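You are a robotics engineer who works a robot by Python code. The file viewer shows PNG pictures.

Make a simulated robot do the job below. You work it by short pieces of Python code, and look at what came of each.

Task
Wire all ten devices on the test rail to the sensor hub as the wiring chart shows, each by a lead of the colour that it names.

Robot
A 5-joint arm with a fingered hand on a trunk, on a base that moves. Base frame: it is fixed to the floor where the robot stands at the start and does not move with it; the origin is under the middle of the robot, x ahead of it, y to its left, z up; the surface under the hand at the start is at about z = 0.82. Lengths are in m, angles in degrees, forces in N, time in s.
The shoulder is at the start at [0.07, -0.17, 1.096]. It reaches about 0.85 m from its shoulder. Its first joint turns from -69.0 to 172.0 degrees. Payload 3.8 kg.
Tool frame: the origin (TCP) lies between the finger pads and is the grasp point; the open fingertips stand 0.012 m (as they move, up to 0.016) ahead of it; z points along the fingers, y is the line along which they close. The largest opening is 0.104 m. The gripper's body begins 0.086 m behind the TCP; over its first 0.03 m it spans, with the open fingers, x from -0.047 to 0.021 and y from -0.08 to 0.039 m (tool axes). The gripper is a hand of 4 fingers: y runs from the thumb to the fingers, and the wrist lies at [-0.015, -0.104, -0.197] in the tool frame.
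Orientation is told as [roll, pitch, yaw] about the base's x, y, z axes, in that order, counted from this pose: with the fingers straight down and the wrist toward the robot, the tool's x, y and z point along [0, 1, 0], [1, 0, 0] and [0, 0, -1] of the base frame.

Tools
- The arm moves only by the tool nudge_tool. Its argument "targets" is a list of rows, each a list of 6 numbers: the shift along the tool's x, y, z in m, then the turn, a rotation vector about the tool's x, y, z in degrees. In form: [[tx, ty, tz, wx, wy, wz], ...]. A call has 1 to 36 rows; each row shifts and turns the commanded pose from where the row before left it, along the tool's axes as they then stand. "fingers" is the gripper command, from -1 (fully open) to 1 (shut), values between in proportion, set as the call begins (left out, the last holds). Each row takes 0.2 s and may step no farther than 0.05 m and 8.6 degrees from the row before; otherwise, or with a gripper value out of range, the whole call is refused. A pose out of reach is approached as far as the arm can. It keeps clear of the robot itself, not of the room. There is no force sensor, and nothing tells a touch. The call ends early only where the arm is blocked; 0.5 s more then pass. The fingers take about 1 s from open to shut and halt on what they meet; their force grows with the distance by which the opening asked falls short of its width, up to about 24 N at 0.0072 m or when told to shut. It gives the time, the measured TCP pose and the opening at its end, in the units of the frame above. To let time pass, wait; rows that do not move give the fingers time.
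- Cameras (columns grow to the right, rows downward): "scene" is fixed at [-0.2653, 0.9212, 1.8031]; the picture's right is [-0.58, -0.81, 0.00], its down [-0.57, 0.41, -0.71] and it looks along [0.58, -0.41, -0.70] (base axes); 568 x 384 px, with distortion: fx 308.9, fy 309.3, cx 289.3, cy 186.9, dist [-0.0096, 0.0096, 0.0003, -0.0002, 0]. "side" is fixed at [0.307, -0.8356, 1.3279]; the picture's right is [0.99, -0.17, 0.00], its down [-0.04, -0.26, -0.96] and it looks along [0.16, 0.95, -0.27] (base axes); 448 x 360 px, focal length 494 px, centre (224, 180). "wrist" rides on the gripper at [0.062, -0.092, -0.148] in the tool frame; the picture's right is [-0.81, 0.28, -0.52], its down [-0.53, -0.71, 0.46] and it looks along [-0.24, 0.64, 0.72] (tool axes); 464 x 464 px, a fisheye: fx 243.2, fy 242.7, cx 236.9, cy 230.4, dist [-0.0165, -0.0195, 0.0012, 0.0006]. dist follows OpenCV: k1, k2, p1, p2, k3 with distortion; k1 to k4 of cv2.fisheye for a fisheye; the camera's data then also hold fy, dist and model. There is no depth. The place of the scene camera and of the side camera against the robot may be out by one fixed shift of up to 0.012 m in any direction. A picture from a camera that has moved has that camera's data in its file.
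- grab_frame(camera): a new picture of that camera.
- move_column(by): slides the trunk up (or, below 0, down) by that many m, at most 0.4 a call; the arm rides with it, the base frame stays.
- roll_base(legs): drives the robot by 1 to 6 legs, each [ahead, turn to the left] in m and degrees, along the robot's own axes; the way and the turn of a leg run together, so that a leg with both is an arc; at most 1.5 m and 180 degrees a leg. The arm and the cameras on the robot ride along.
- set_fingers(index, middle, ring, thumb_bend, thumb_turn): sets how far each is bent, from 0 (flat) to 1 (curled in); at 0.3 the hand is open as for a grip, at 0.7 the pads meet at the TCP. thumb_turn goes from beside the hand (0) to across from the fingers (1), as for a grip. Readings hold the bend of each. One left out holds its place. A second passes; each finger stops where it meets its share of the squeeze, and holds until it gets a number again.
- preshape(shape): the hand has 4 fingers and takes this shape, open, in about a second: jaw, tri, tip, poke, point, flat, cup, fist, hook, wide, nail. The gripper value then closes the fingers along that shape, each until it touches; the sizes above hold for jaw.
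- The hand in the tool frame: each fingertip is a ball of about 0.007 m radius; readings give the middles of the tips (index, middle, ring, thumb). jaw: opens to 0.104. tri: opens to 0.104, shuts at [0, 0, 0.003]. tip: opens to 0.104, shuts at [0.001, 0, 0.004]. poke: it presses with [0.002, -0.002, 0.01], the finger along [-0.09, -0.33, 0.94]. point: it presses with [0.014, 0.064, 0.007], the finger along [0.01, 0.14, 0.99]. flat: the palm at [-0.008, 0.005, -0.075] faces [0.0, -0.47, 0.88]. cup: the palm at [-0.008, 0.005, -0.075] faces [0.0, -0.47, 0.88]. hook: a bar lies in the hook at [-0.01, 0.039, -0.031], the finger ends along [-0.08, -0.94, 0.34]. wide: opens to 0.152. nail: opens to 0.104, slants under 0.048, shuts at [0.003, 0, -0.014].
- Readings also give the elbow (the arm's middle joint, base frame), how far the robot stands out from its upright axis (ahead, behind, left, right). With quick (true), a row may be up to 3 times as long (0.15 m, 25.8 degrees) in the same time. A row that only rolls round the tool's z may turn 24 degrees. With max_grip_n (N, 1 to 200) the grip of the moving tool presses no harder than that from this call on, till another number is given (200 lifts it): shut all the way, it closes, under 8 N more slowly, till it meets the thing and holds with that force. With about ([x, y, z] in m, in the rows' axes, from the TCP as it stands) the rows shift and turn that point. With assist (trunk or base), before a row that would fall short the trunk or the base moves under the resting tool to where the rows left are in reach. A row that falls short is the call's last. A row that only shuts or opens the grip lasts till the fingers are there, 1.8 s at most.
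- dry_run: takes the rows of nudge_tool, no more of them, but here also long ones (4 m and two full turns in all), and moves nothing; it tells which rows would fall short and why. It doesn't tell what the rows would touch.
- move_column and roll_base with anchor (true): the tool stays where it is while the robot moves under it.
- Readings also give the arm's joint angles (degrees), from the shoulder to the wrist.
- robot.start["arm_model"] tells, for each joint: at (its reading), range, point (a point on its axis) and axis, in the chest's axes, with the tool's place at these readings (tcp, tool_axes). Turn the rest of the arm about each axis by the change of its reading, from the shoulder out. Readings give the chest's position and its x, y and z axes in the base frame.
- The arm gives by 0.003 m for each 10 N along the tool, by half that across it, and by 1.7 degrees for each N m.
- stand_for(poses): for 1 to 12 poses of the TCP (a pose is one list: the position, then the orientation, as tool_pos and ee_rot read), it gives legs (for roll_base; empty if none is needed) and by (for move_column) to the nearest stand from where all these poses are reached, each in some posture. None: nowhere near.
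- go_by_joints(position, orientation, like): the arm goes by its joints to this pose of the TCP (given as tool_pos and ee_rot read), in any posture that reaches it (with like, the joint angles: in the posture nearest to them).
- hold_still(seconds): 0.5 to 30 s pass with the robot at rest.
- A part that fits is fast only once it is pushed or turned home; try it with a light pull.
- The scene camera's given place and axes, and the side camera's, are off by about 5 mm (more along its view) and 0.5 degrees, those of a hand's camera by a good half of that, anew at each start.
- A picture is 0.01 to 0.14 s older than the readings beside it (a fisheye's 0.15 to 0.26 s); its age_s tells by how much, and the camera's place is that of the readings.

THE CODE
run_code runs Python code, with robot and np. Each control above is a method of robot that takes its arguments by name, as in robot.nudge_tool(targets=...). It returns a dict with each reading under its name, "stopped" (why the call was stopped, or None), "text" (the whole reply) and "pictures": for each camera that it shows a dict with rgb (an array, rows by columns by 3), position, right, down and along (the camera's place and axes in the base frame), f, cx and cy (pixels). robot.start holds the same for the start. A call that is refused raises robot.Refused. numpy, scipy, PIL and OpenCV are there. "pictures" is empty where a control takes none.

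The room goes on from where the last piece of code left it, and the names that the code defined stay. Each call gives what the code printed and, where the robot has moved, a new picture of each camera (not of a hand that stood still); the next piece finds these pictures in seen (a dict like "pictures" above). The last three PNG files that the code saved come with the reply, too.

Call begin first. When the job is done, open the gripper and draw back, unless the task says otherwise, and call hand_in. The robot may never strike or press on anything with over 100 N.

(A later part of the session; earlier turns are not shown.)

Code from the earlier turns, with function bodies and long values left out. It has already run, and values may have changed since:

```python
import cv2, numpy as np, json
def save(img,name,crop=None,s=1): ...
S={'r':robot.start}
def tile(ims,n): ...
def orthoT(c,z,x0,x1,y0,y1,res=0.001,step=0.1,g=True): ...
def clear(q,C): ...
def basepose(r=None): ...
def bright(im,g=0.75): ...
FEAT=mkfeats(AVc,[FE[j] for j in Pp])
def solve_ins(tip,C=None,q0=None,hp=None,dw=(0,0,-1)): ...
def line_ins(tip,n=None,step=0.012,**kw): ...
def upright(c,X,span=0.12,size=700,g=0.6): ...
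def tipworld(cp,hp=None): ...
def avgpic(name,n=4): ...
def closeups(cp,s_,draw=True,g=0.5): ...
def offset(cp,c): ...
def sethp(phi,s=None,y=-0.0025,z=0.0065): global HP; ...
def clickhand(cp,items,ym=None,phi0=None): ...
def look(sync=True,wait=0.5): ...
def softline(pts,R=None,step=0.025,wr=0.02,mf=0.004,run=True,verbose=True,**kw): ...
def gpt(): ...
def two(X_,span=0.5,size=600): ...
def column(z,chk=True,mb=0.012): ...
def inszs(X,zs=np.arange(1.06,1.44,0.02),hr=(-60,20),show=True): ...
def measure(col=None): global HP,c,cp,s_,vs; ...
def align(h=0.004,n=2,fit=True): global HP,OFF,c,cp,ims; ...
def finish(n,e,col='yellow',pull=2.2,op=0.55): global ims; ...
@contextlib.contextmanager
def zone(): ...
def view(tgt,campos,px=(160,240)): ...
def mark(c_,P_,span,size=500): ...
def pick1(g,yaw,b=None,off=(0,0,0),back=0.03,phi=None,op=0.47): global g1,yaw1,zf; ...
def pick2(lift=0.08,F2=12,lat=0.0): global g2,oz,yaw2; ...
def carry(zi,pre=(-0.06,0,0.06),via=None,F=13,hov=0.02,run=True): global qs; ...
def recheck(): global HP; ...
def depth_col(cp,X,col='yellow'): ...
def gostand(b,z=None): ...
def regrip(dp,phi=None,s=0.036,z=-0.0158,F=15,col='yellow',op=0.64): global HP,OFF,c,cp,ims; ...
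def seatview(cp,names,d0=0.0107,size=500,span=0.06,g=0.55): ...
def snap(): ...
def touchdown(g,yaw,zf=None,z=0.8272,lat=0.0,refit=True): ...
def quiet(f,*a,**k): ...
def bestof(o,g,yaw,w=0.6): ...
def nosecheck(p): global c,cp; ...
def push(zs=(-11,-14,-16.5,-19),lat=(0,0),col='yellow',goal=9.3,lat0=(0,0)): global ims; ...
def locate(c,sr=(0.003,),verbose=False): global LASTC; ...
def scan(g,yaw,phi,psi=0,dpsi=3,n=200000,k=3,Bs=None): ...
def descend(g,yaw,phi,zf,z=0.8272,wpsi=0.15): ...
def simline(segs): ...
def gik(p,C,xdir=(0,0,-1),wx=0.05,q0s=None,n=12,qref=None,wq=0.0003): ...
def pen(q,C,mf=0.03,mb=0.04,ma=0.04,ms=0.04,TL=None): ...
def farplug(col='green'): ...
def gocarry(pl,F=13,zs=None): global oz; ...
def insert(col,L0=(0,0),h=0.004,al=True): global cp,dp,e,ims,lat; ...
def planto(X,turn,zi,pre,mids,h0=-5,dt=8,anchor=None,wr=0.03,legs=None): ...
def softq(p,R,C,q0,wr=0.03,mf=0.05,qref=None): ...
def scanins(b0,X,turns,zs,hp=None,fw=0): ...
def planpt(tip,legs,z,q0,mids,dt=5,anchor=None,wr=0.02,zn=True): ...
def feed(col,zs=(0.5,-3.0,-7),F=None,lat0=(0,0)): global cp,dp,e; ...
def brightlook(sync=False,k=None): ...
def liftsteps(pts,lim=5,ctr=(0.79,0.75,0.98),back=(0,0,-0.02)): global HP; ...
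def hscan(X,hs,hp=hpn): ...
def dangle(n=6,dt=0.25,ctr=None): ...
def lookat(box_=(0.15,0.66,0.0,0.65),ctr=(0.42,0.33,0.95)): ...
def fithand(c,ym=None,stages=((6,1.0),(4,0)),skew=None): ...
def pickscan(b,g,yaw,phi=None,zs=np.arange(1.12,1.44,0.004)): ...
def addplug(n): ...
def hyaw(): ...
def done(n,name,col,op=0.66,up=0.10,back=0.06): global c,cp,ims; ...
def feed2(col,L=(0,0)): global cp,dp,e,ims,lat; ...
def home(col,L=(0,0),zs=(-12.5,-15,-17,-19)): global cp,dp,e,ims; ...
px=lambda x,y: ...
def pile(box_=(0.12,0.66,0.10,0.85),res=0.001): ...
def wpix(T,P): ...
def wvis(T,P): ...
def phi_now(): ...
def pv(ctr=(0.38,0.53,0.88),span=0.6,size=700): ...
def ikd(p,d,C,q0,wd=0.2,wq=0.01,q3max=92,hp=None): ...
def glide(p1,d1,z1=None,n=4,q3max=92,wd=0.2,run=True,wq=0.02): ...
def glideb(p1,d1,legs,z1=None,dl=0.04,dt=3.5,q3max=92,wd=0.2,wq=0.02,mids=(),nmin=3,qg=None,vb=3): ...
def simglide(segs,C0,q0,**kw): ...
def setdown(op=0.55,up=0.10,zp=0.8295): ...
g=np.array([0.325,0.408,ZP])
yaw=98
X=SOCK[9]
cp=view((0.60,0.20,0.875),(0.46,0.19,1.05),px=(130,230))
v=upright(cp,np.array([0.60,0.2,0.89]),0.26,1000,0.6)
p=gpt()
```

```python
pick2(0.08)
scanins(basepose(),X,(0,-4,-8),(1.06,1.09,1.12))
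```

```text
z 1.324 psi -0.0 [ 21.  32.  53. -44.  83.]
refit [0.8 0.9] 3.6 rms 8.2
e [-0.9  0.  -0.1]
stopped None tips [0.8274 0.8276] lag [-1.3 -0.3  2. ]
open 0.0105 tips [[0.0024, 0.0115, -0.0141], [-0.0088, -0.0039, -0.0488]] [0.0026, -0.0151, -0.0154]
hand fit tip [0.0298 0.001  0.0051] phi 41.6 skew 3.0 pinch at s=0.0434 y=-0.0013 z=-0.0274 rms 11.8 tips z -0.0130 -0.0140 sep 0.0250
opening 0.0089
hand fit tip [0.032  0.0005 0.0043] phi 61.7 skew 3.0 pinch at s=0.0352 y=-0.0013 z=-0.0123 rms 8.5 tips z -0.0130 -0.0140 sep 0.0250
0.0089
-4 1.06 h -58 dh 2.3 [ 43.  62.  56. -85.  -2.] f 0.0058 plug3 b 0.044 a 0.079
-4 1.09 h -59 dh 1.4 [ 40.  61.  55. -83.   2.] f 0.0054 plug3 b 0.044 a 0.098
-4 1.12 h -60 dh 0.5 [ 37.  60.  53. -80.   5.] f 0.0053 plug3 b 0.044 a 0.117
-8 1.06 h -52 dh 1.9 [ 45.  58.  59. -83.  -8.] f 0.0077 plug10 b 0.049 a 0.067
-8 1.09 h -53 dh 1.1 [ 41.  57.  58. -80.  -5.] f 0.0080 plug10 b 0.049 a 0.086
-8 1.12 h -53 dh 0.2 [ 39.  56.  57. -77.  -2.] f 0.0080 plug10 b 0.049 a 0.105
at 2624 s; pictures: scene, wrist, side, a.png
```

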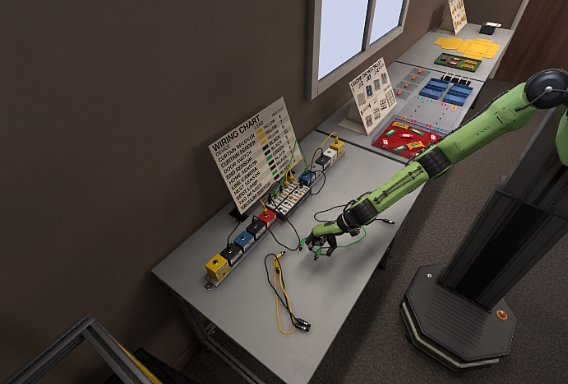

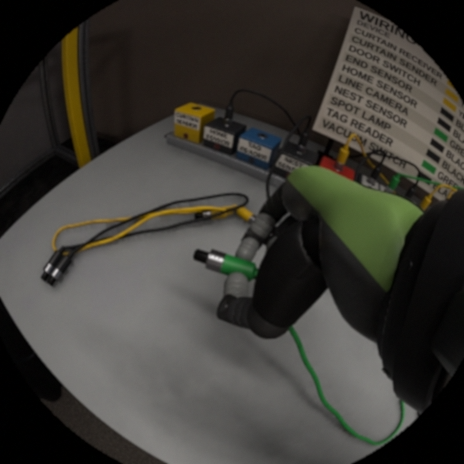

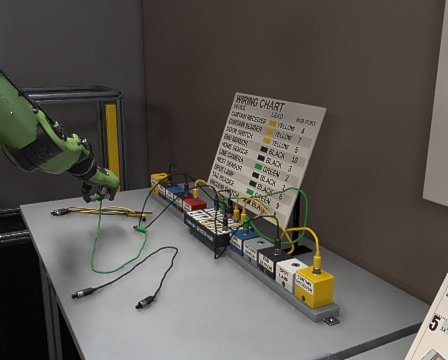

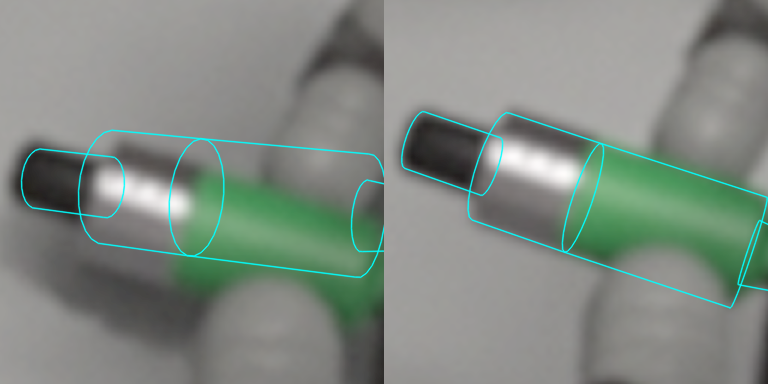

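```python
sethp(63,0.035,-0.001,-0.013); c=look(); HP,im=fithand(c)
scanins(basepose(),X,(0,-4,-8,-12),(1.06,1.10,1.14))
```

```text
hand fit tip [0.032  0.0005 0.0044] phi 61.6 skew 3.0 pinch at s=0.0352 y=-0.0013 z=-0.0123 rms 7.9 tips z -0.0130 -0.0140 sep 0.0250
0 1.06 h -49 dh -0.1 [ 21.  70.  67. -82.  -1.] f 0.0164 hub b 0.041 a 0.076
0 1.1 h -48 dh -1.4 [ 16.  68.  66. -79.   3.] f 0.0163 hub b 0.041 a 0.102
0 1.14 h -45 dh -2.9 [ 11.  67.  65. -73.   7.] f 0.0152 plug10 b 0.041 a 0.129
-4 1.06 h -42 dh -0.4 [ 23.  66.  72. -79.  -7.] f 0.0135 plug10 b 0.041 a 0.061
-4 1.1 h -40 dh -1.8 [ 17.  66.  71. -74.  -2.] f 0.0124 plug10 b 0.041 a 0.090
-4 1.14 h -37 dh -3.4 [ 12.  65.  71. -68.   1.] f 0.0108 plug10 b 0.041 a 0.119
-8 1.06 h -35 dh -0.8 [ 26.  62.  76. -74. -13.] f 0.0099 plug10 b 0.041 a 0.046
-8 1.1 h -33 dh -2.0 [ 20.  62.  75. -69.  -9.] f 0.0091 plug10 b 0.041 a 0.074
-8 1.14 h -29 dh -3.6 [ 15.  61.  74. -63.  -6.] f 0.0072 plug10 b 0.042 a 0.104
-12 1.06 h -29 dh -1.0 [ 30.  57.  77. -71. -21.] f 0.0071 plug10 b 0.042 a 0.030
-12 1.1 h -27 dh -2.1 [ 24.  57.  77. -65. -18.] f 0.0062 plug10 b 0.042 a 0.057
-12 1.14 h -24 dh -3.2 [ 19.  56.  75. -58. -15.] f 0.0045 plug10 b 0.043 a 0.086
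at 2625 s; pictures: scene, wrist, side
```

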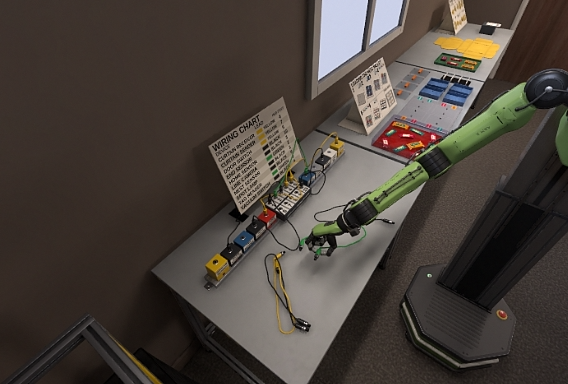

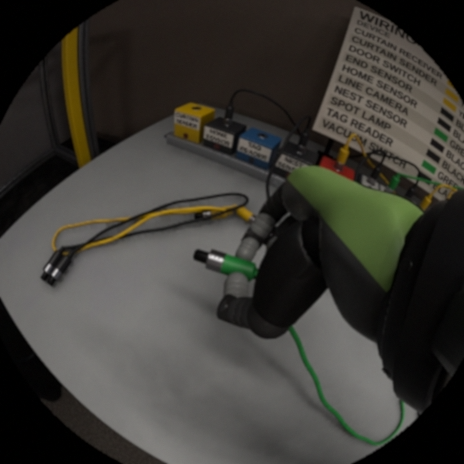

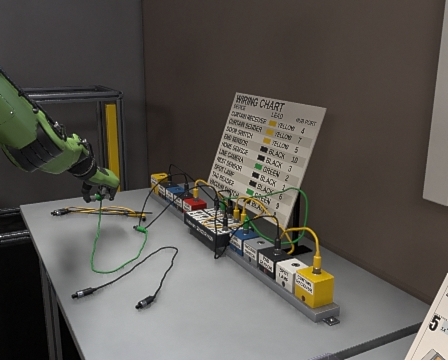

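```python
pl=planto(X,-7,1.12,(-0.075,0.0,0.07),[(0.38,0.33,1.02)],h0=-33,dt=2,wr=0.02,anchor=np.array([0.43,0.34,0.826]))
```

```text
h [-32.9473] [ 16.  63.  74. -67.  -6.]
end q [ 20.  64.  93. -93.  -7.] [0.513 0.174 0.973]
0 [ 0.   -1.75] z 1.37 [ 19.  35.  63. -51.  74.] [0.34 0.41 0.95] [0.35 0.39 0.9 ] rot 4 d [-0.2  1.  -0.2] clr 0.085
1 [ 0.   -1.75] z 1.32 [ 18.  41.  79. -66.  59.] [0.36 0.38 0.99] [0.38 0.37 0.94] rot 10 d [-0.3  0.9 -0.4] clr 0.098
2 [ 0.   -1.75] z 1.27 [ 20.  47.  92. -78.  43.] [0.39 0.35 1.04] [0.4  0.33 0.99] rot 15 d [-0.3  0.8 -0.6] clr 0.136
3 [ 0.   -1.75] z 1.22 [ 21.  50.  94. -84.  29.] [0.42 0.3  1.03] [0.44 0.28 0.98] rot 12 d [-0.2  0.6 -0.8] clr 0.103
4 [0 0] z 1.17 [ 22.  55.  94. -89.  15.] [0.46 0.25 1.01] [0.46 0.25 0.96] rot 9 d [-0.1  0.4 -0.9] clr 0.079
5 [0 0] z 1.12 [ 21.  61.  94. -92.   1.] [0.5 0.2 1. ] [0.5  0.2  0.95] rot 3 d [-0.   0.1 -1. ] clr 0.048
steps 6 worst 0.048 last 0.033 dq [-1.  3. -1. -1. -7.] box [0.33 0.2  0.9 ] [0.5  0.41 1.04]
max dist to anchor 0.237
at 2625 s; pictures: none, as the robot has not moved
```

```python
gocarry(pl); save(two((0.5,0.2,0.92),0.5,600),'b.png')
```

```text
t 2642.4 stop None tcp [0.4967 0.1961 0.956 ] open 0.0086 q [ 21.5  61.1  93.7 -92.6   0.4] chest [-0.2232 -0.1409  1.1208] hd 81.51
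hand fit tip [0.032  0.0003 0.0034] phi 61.5 skew 3.0 pinch at s=0.0353 y=-0.0015 z=-0.0134 rms 10.4 tips z -0.0130 -0.0154 sep 0.0254
z 1.06 h -36 dh -0.7 [ 25.  63.  75. -75. -12.] f 0.010 plug10 b 0.041 a 0.049 s 0.256 side 0.014
z 1.09 h -35 dh -1.7 [ 21.  63.  74. -72.  -9.] f 0.009 plug10 b 0.041 a 0.071 s 0.254 side 0.014
z 1.12 h -33 dh -2.8 [ 17.  62.  74. -67.  -6.] f 0.008 plug10 b 0.041 a 0.093 s 0.252 side 0.013
z 1.15 h -30 dh -4.0 [ 12.  62.  73. -62.  -3.] f 0.006 plug10 b 0.041 a 0.115 s 0.251 side 0.013
z 1.18 h -25 dh -5.7 [  8.  62.  72. -55.  -2.] f 0.004 plug10 b 0.042 a 0.137 s 0.250 side 0.012
at 2644 s; pictures: scene, wrist, side, h.png, b.png
```

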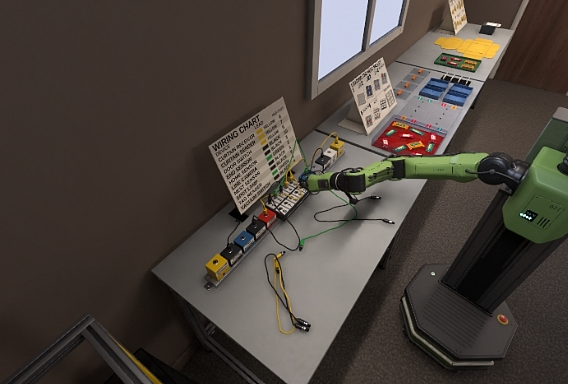

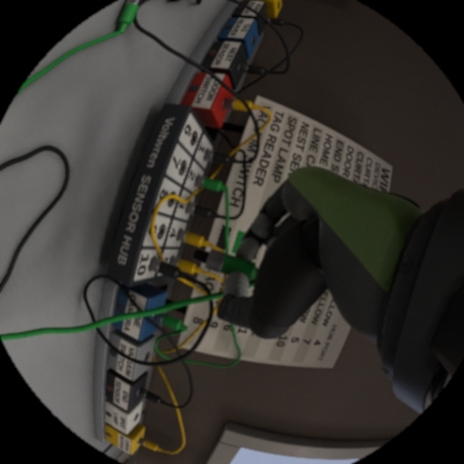

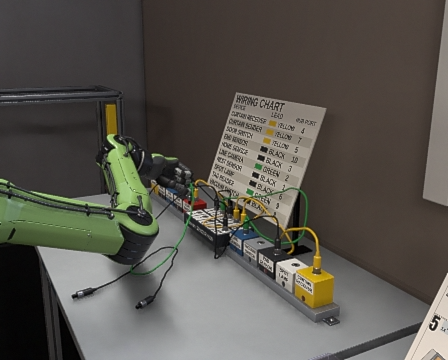

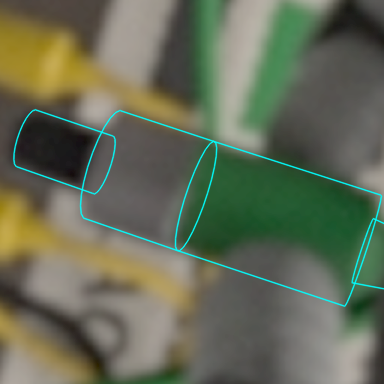

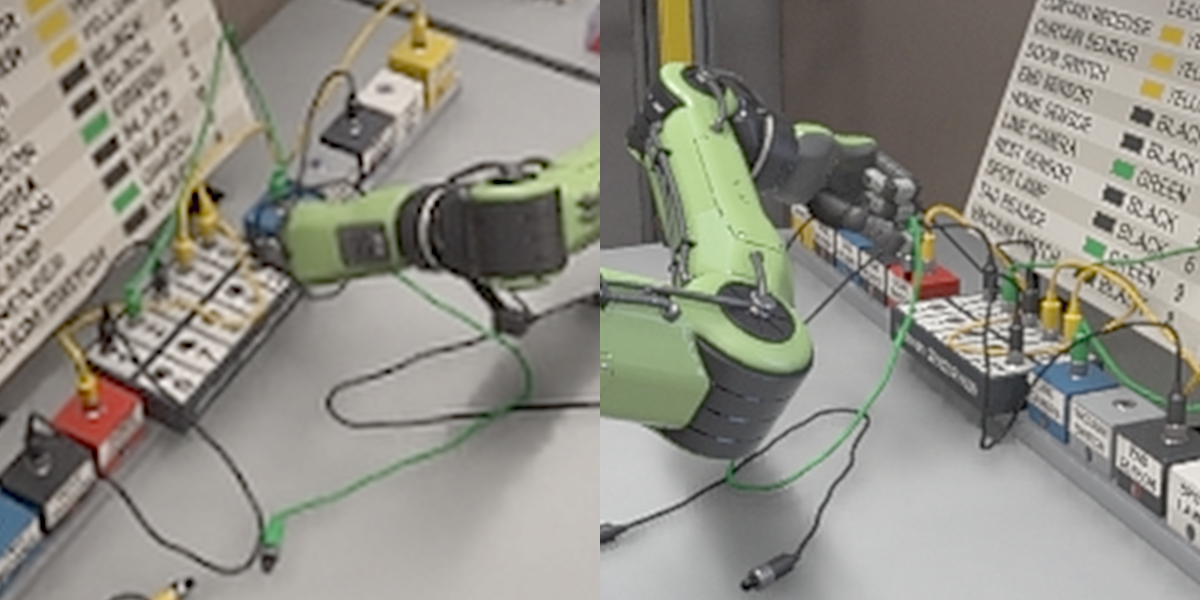

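```python
line_ins(X+[-0.03,0.012,0.045]); line_ins(X+[-0.005,0.012,0.03])
c=look(); cp=locate(c); HP,_=fithand(cp); s_=avgpic('side',6); vs,ims_=closeups(cp,s_); save(tile(ims_,2),'a.png')
```

```text
hand fit tip [0.0332 0.0003 0.0016] phi 69.5 skew 3.0 pinch at s=0.0344 y=-0.0015 z=-0.0104 rms 7.6 tips z -0.0130 -0.0154 sep 0.0254
at 2647 s; pictures: scene, wrist, side, a.png
```

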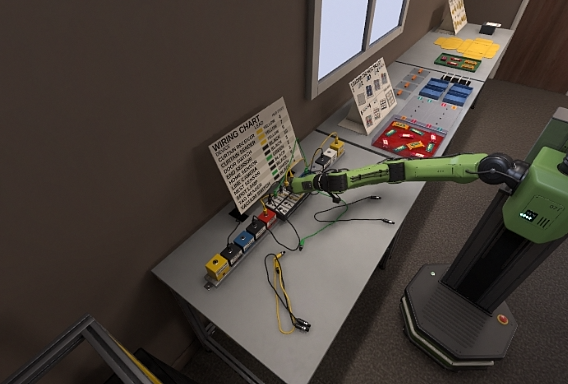

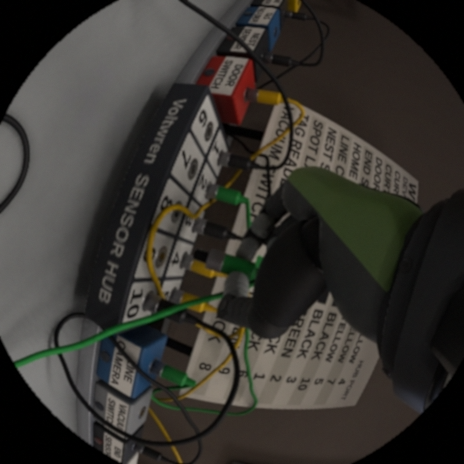

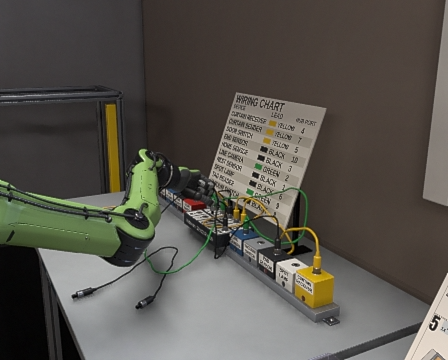

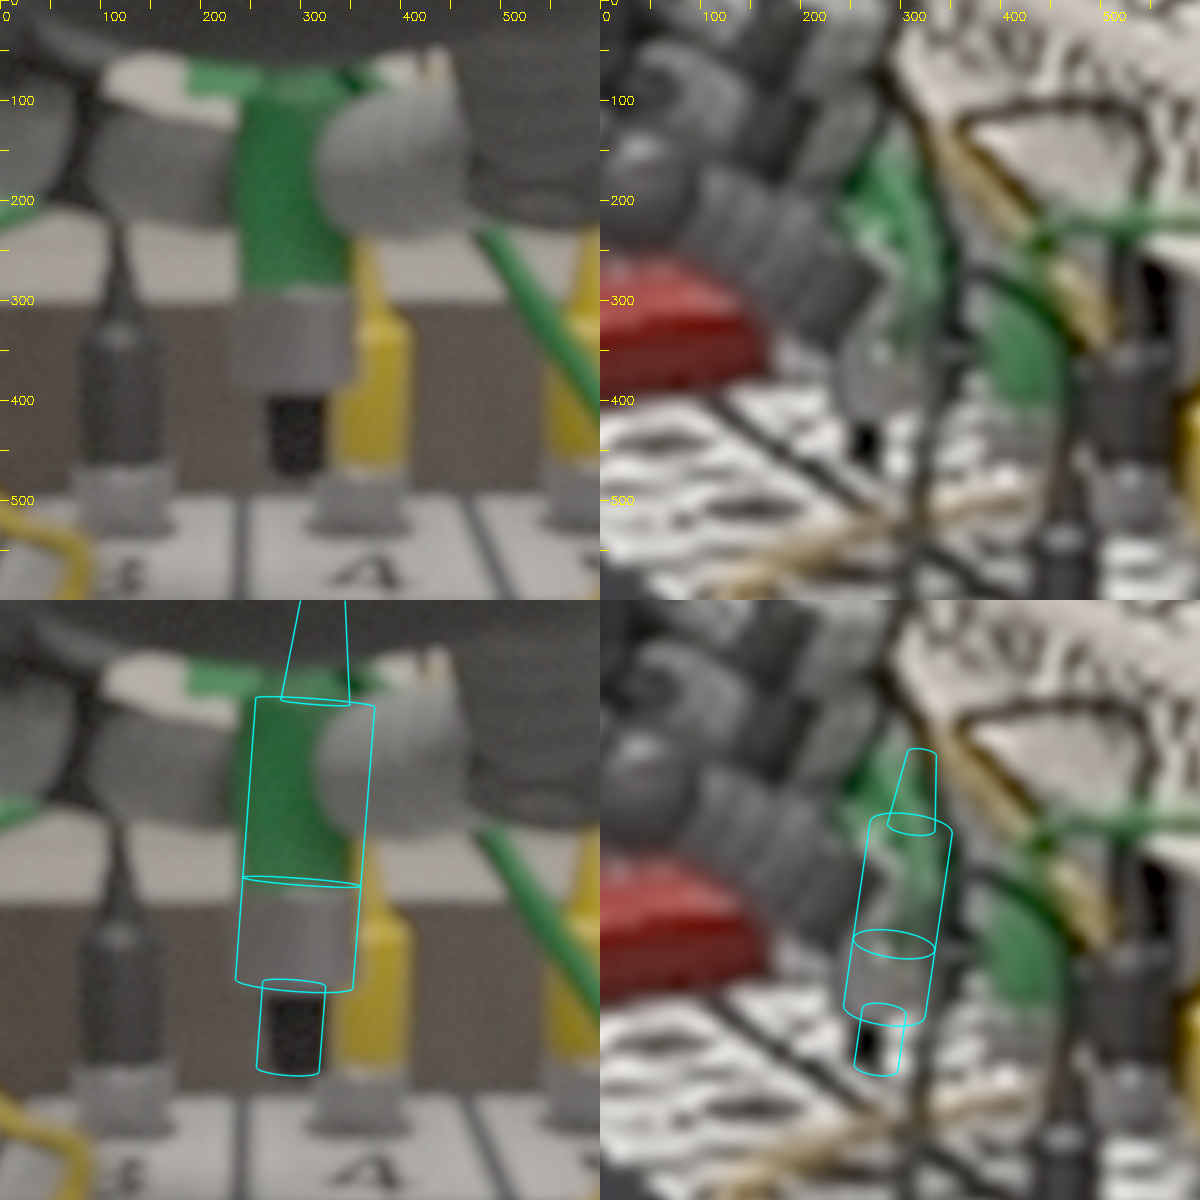

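```python
HP=clickhand(cp,[(vs[0],np.array([297,471]),(293,190),0.0003),(vs[1],np.array([265,463]),(277,240),0.0005)],phi0=63); OFF=offset(cp,c)
vs,ims_=closeups(cp,s_); save(np.hstack(ims_[2:]),'a.png'); print(OFF*1000,tipworld(cp))
```

```text
tip [ 0.0334 -0.002   0.0001] phi 64.3 skew 0.0 pinch at s=0.0360 y=-0.0020 z=-0.0155 res [ 0.  -0.2 -0.3 -0.   0.5  0.2 -0.7  0.   0.1 -0.3]
[-0.759  -0.1595 -1.3792] (array([0.5678, 0.1921, 0.9021]), array([-0.0688, -0.0145, -0.9975]))
at 2647 s; pictures: a.png
```

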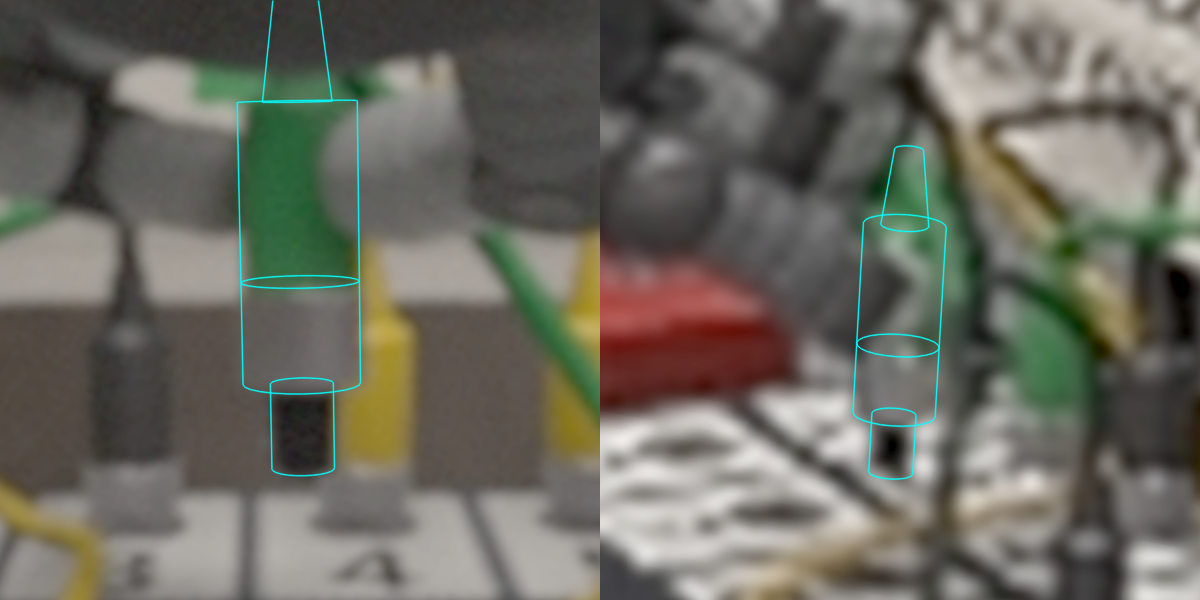

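```python
def hubview(cp,ctr=(0.585,0.215,0.877),span=0.13,size=700): return upright(cp,np.array(ctr),span,size,0.55)['rgb']
zt=X[2]+0.0025
for v_ in (0.198,0.225,0.25):
    q=solve_ins(np.array([0.578,v_,zt])); cl=clear(q,S['C']); print(v_,q.round(0),cl['f'],cl['b'])
line_ins(np.array([0.578,0.198,X[2]+0.015])-OFF); line_ins(np.array([0.578,0.198,zt])-OFF); c=look(False); cp=locate(c); ims=[hubview(cp)]; print((tipworld(cp)[0]-X)*1000)
line_ins(np.array([0.578,0.250,zt])-OFF,step=0.006); c=look(False); cp=locate(c); ims.append(hubview(cp))
line_ins(np.array([0.578,0.198,zt])-OFF,step=0.008); line_ins(np.array([0.578,0.195,X[2]+0.025])-OFF); c=look(False); cp=locate(c); ims.append(hubview(cp)); save(np.hstack(ims),'a.png')
```

```text
0.198 [ 13.  64.  76. -61.  -5.] (np.float64(0.015393976848232065), 'plug10') (np.float64(0.051958677156410046), 'hub')
0.225 [ 18.  61.  73. -56. -11.] (np.float64(0.02883731606211138), 'hub') (np.float64(0.052664867669514503), 'hub')
0.25 [ 23.  58.  70. -52. -18.] (np.float64(0.028837316062110492), 'hub') (np.float64(0.05328482140200658), 'hub')
[-0.6111 18.1481  3.2555]
at 2656 s; pictures: scene, wrist, side
```

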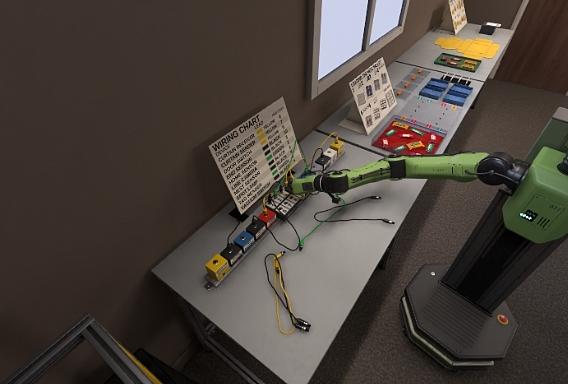

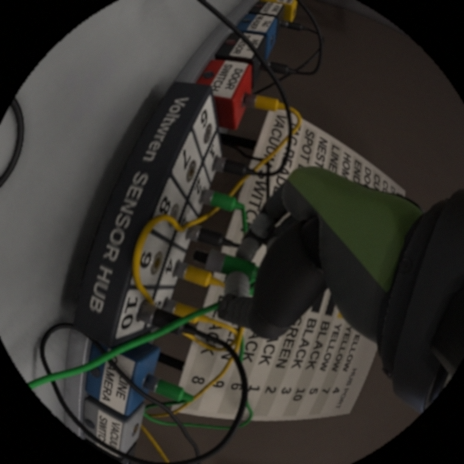

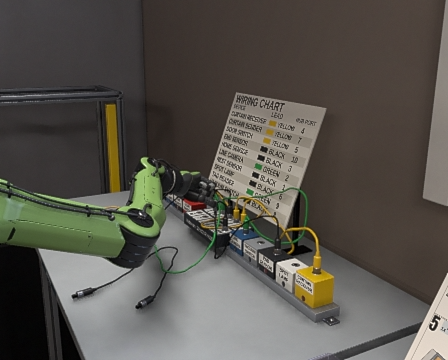

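```python
save(np.hstack([cv2.resize(i,(520,520)) for i in ims]),'a.png')
```

```text
at 2656 s; pictures: a.png
```

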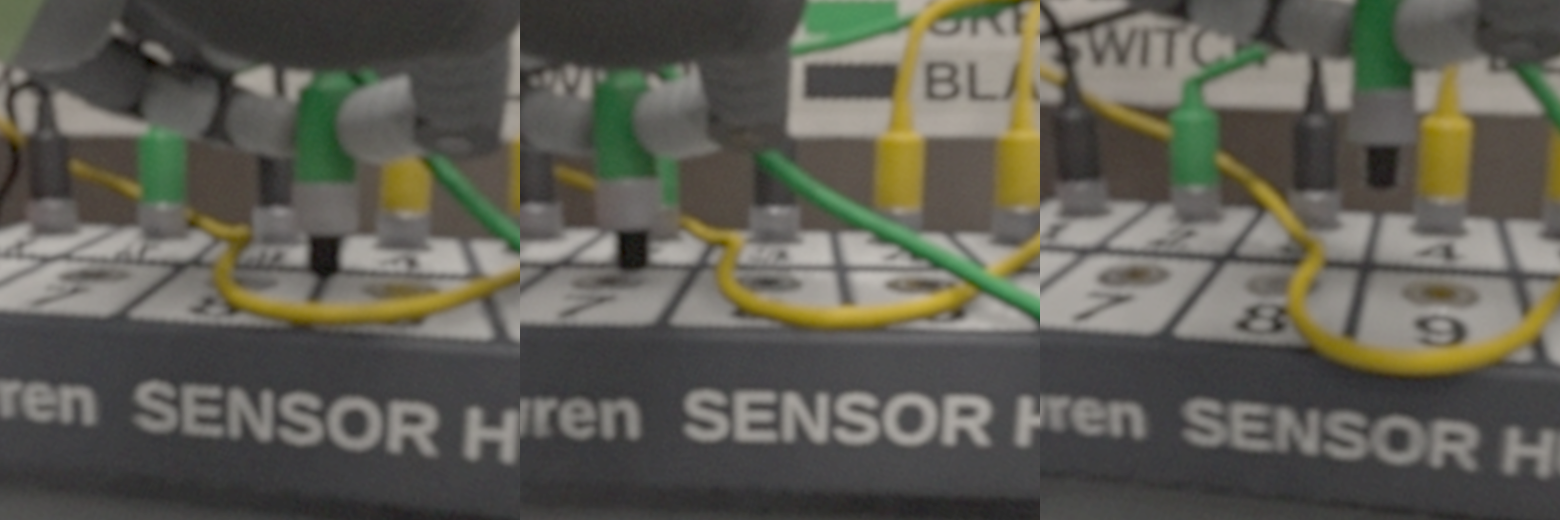

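```python
zt=X[2]+0.0009
line_ins(np.array([0.578,0.197,X[2]+0.010])-OFF); line_ins(np.array([0.578,0.197,zt])-OFF); c=look(False); cp=locate(c); ims=[hubview(cp,size=500)]; print((tipworld(cp)[0]-X)*1000)
line_ins(np.array([0.580,0.234,zt])-OFF,step=0.005); c=look(False); cp=locate(c); ims.append(hubview(cp,size=500))
line_ins(np.array([0.580,0.232,X[2]+0.015])-OFF,step=0.008); line_ins(np.array([0.578,0.195,X[2]+0.03])-OFF); c=look(False); cp=locate(c); ims.append(hubview(cp,size=500)); save(np.hstack(ims),'a.png')
save(bright(orthoT(cp,0.8745,0.53,0.63,0.12,0.31,0.0002),0.7),'b.png')
```

```text
[-0.6084 17.8185  1.5459]
at 2663 s; pictures: scene, wrist, side, a.png, b.png
```

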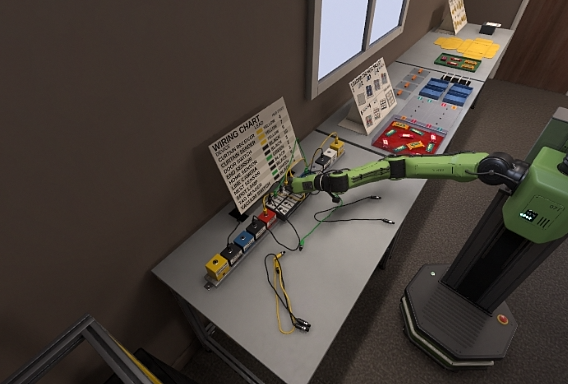

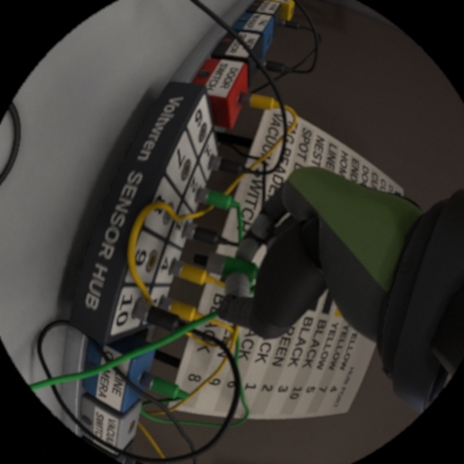

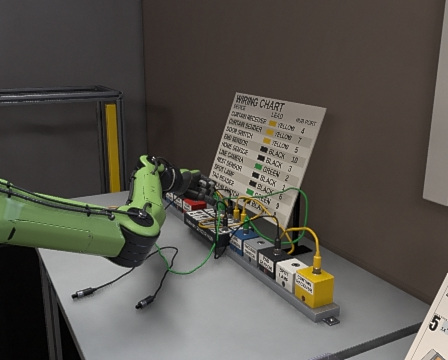

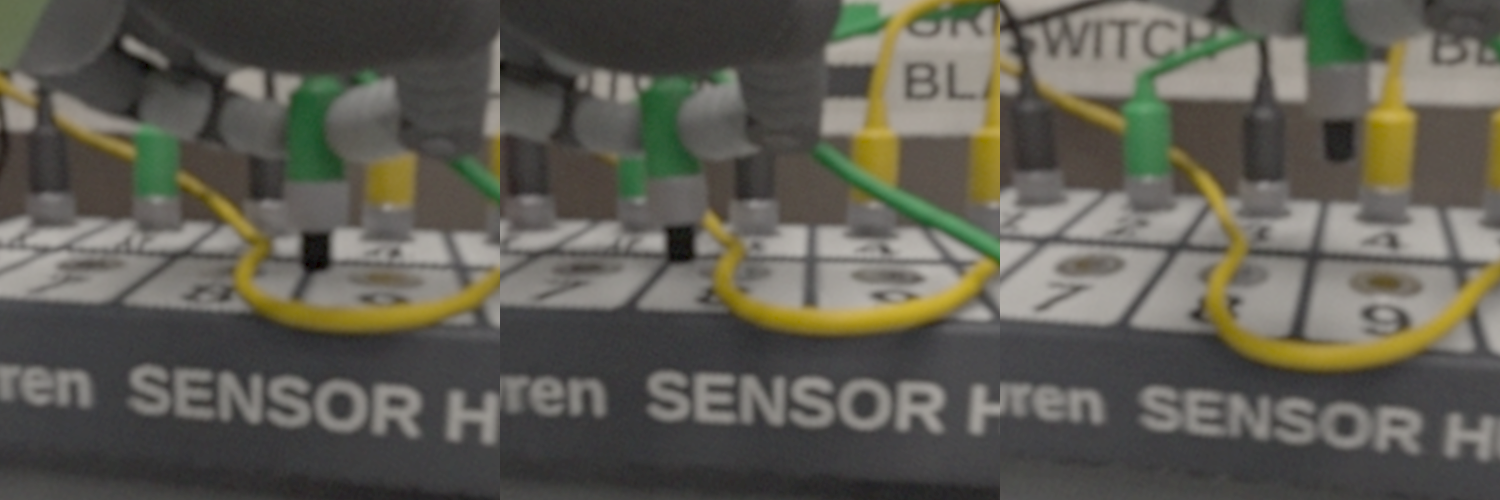

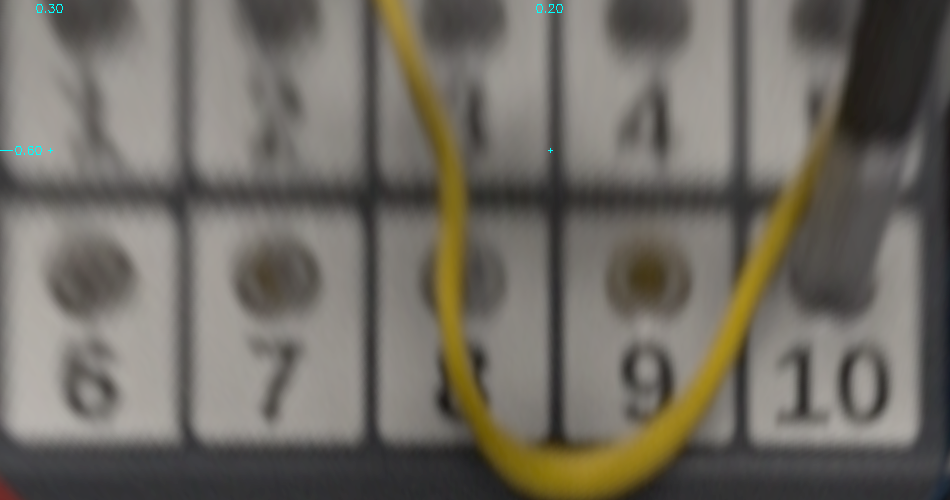

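```python
F_=np.array([f_[0] for f_ in FEAT]); m=(F_[:,0]>0.54)&(F_[:,0]<0.655)&(F_[:,1]>0.12)&(F_[:,1]<0.32)&(F_[:,2]>0.86); print(F_[m].round(4))
s_=avgpic('side',6); sc_=avgpic('scene',6)
save(np.hstack([upright(s_,np.array([0.58,0.21,0.876]),0.12,700,0.7)['rgb'],upright(sc_,np.array([0.58,0.21,0.876]),0.16,700,0.7)['rgb']]),'a.png')
```

```text
[[0.5557 0.2911 0.8729]
 [0.5576 0.2563 0.8728]
 [0.5576 0.2182 0.8727]
 [0.5579 0.18   0.8726]
 [0.559  0.1429 0.8724]
 [0.6093 0.2916 0.8728]
 [0.6126 0.2569 0.8727]
 [0.6066 0.2182 0.8726]
 [0.6068 0.18   0.8725]
 [0.614  0.1432 0.8723]]
at 2663 s; pictures: a.png
```

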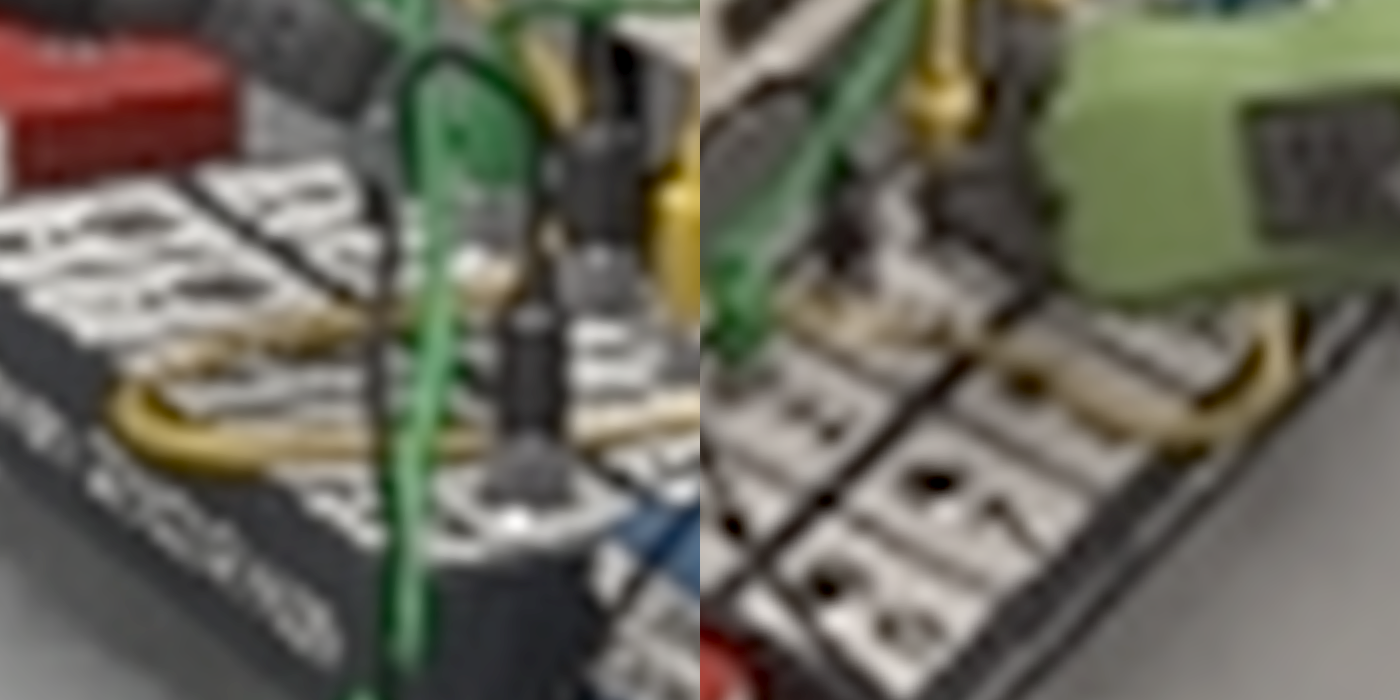

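```python
zt=X[2]-0.0009
line_ins(np.array([0.578,0.199,X[2]+0.008])-OFF); line_ins(np.array([0.578,0.199,zt])-OFF); c=look(False); cp=locate(c); ims=[hubview(cp,(0.58,0.21,0.877),0.09,500)]; print((tipworld(cp)[0]-X)*1000)
line_ins(np.array([0.579,0.222,zt])-OFF,step=0.004); c=look(False); cp=locate(c); ims.append(hubview(cp,(0.58,0.22,0.877),0.09,500))
line_ins(np.array([0.580,0.238,zt])-OFF,step=0.004); c=look(False); cp=locate(c); ims.append(hubview(cp,(0.58,0.22,0.877),0.09,500)); save(np.hstack(ims),'a.png')
```

```text
[-0.3324 19.6016 -0.157 ]
at 2669 s; pictures: scene, wrist, side, a.png
```

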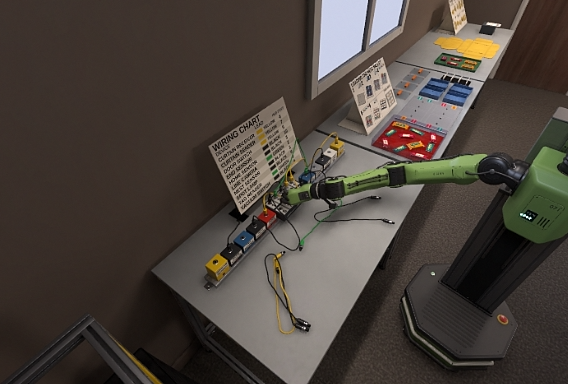

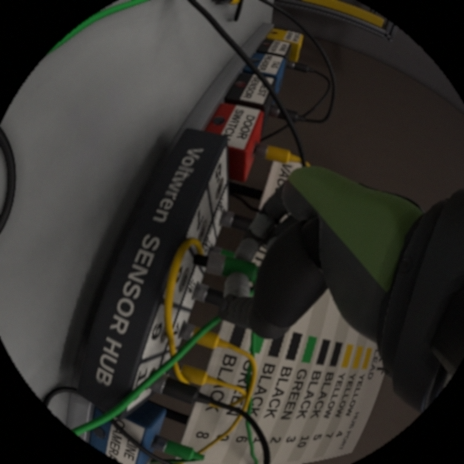

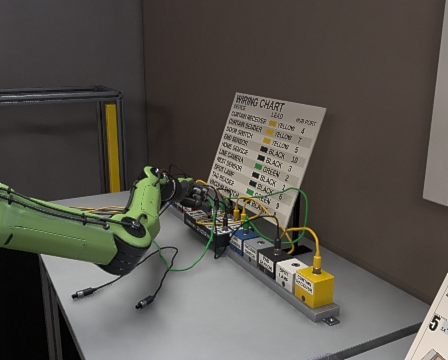

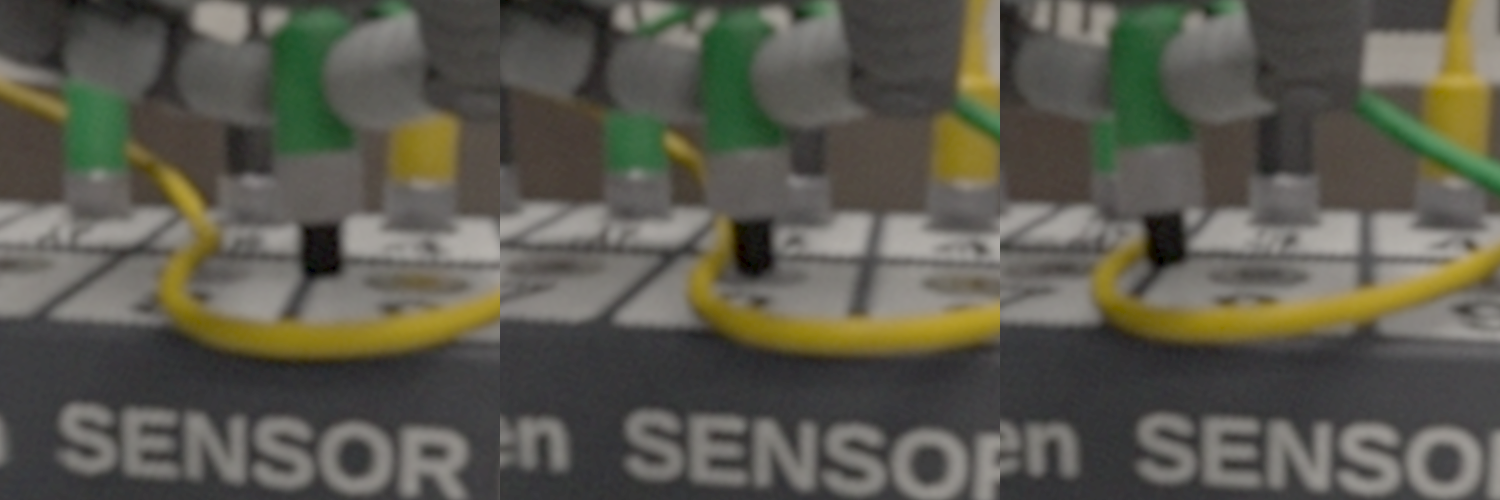

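```python
line_ins(np.array([0.580,0.237,X[2]+0.012])-OFF,step=0.006); line_ins(np.array([0.572,0.20,X[2]+0.04])-OFF); c=look(False); cp=locate(c)
save(hubview(cp,size=700),'a.png'); save(bright(orthoT(cp,0.8745,0.53,0.63,0.12,0.31,0.0002),0.7),'b.png')
```

```text
at 2671 s; pictures: scene, wrist, side, a.png, b.png
```

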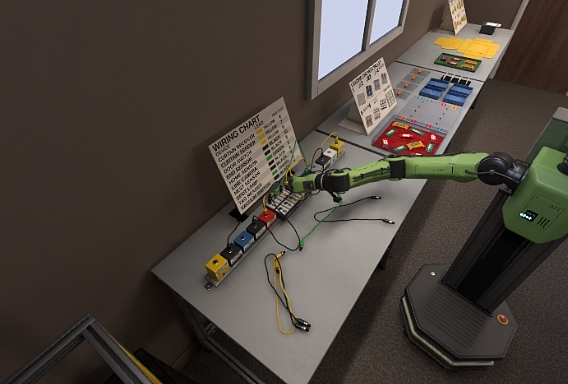

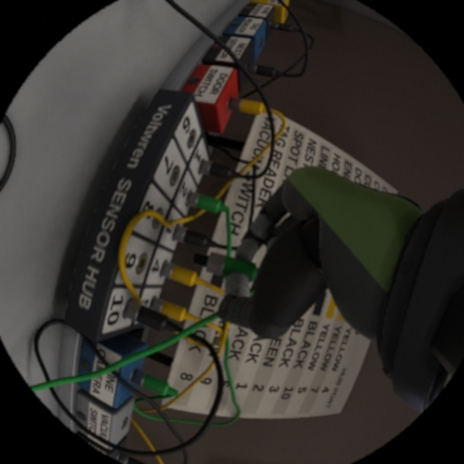

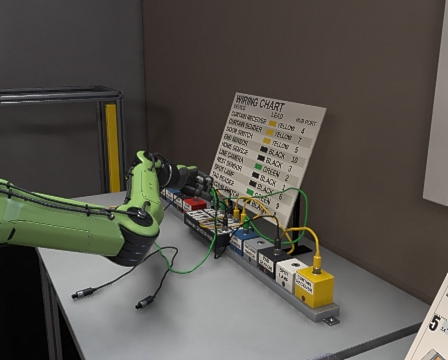

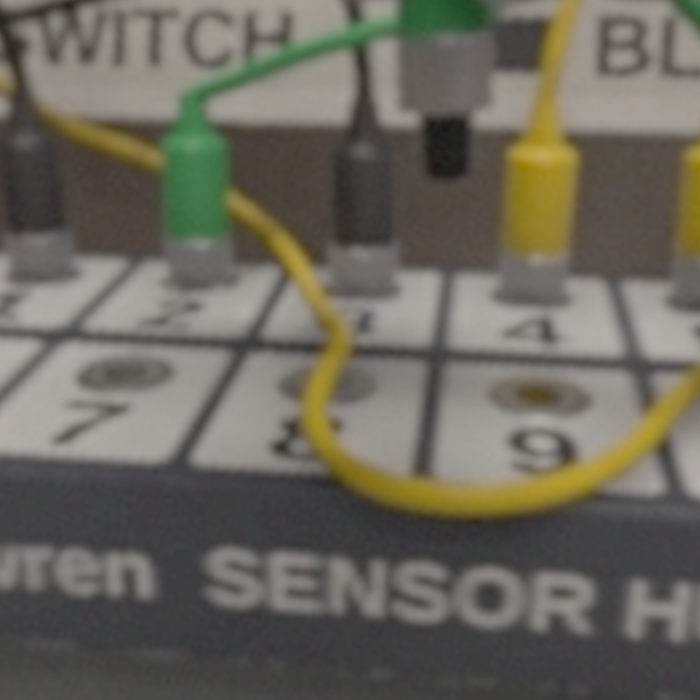

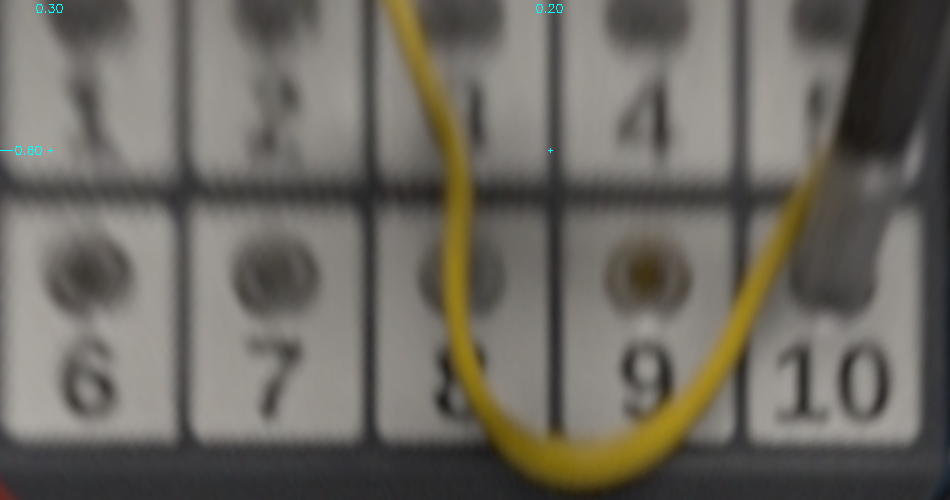

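```python
zt=X[2]-0.0009
for p in ((0.574,0.24),(0.56,0.28)):
    q=solve_ins(np.r_[p,zt]); cl=clear(q,S['C']); print(p,q.round(0),cl['f'],cl['b'],cl['a'])
line_ins(np.array([0.574,0.199,X[2]+0.008])-OFF); line_ins(np.array([0.574,0.199,zt])-OFF); c=look(False); cp=locate(c); OFF=offset(cp,c); print((tipworld(cp)[0]-X)*1000)
line_ins(np.array([0.574,0.24,zt+0.0005])-OFF,step=0.005); line_ins(np.array([0.567,0.26,zt+0.0005])-OFF,step=0.005); c=look(False); cp=locate(c); ims=[hubview(cp,(0.58,0.235,0.877),0.14,500)]; print((tipworld(cp)[0]-X)*1000)
line_ins(np.array([0.56,0.278,zt+0.0005])-OFF,step=0.005); c=look(False); cp=locate(c); ims.append(hubview(cp,(0.58,0.235,0.877),0.14,500)); print((tipworld(cp)[0]-X)*1000)
line_ins(np.array([0.561,0.276,X[2]+0.014])-OFF,step=0.006); line_ins(np.array([0.572,0.20,X[2]+0.04])-OFF); c=look(False); cp=locate(c); ims.append(hubview(cp,size=500)); save(np.hstack(ims),'a.png')
save(bright(orthoT(cp,0.8745,0.53,0.63,0.12,0.31,0.0002),0.7),'b.png')
```

```text
(0.574, 0.24) [ 20.  59.  72. -54. -14.] (np.float64(0.0254373160621102), 'hub') (np.float64(0.05093852087372448), 'hub') (np.float64(0.08258553193662788), 'table')
(0.56, 0.28) [ 25.  55.  70. -50. -22.] (np.float64(0.020738470958015794), 'railL') (np.float64(0.058348973081559216), 'hub') (np.float64(0.07088510931503489), 'table')
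[-4.3366 19.2689 -0.2526]
[-11.708   79.3208  -0.2128]
[-18.2969  97.898   -0.1344]
at 2683 s; pictures: scene, wrist, side, a.png, b.png
```

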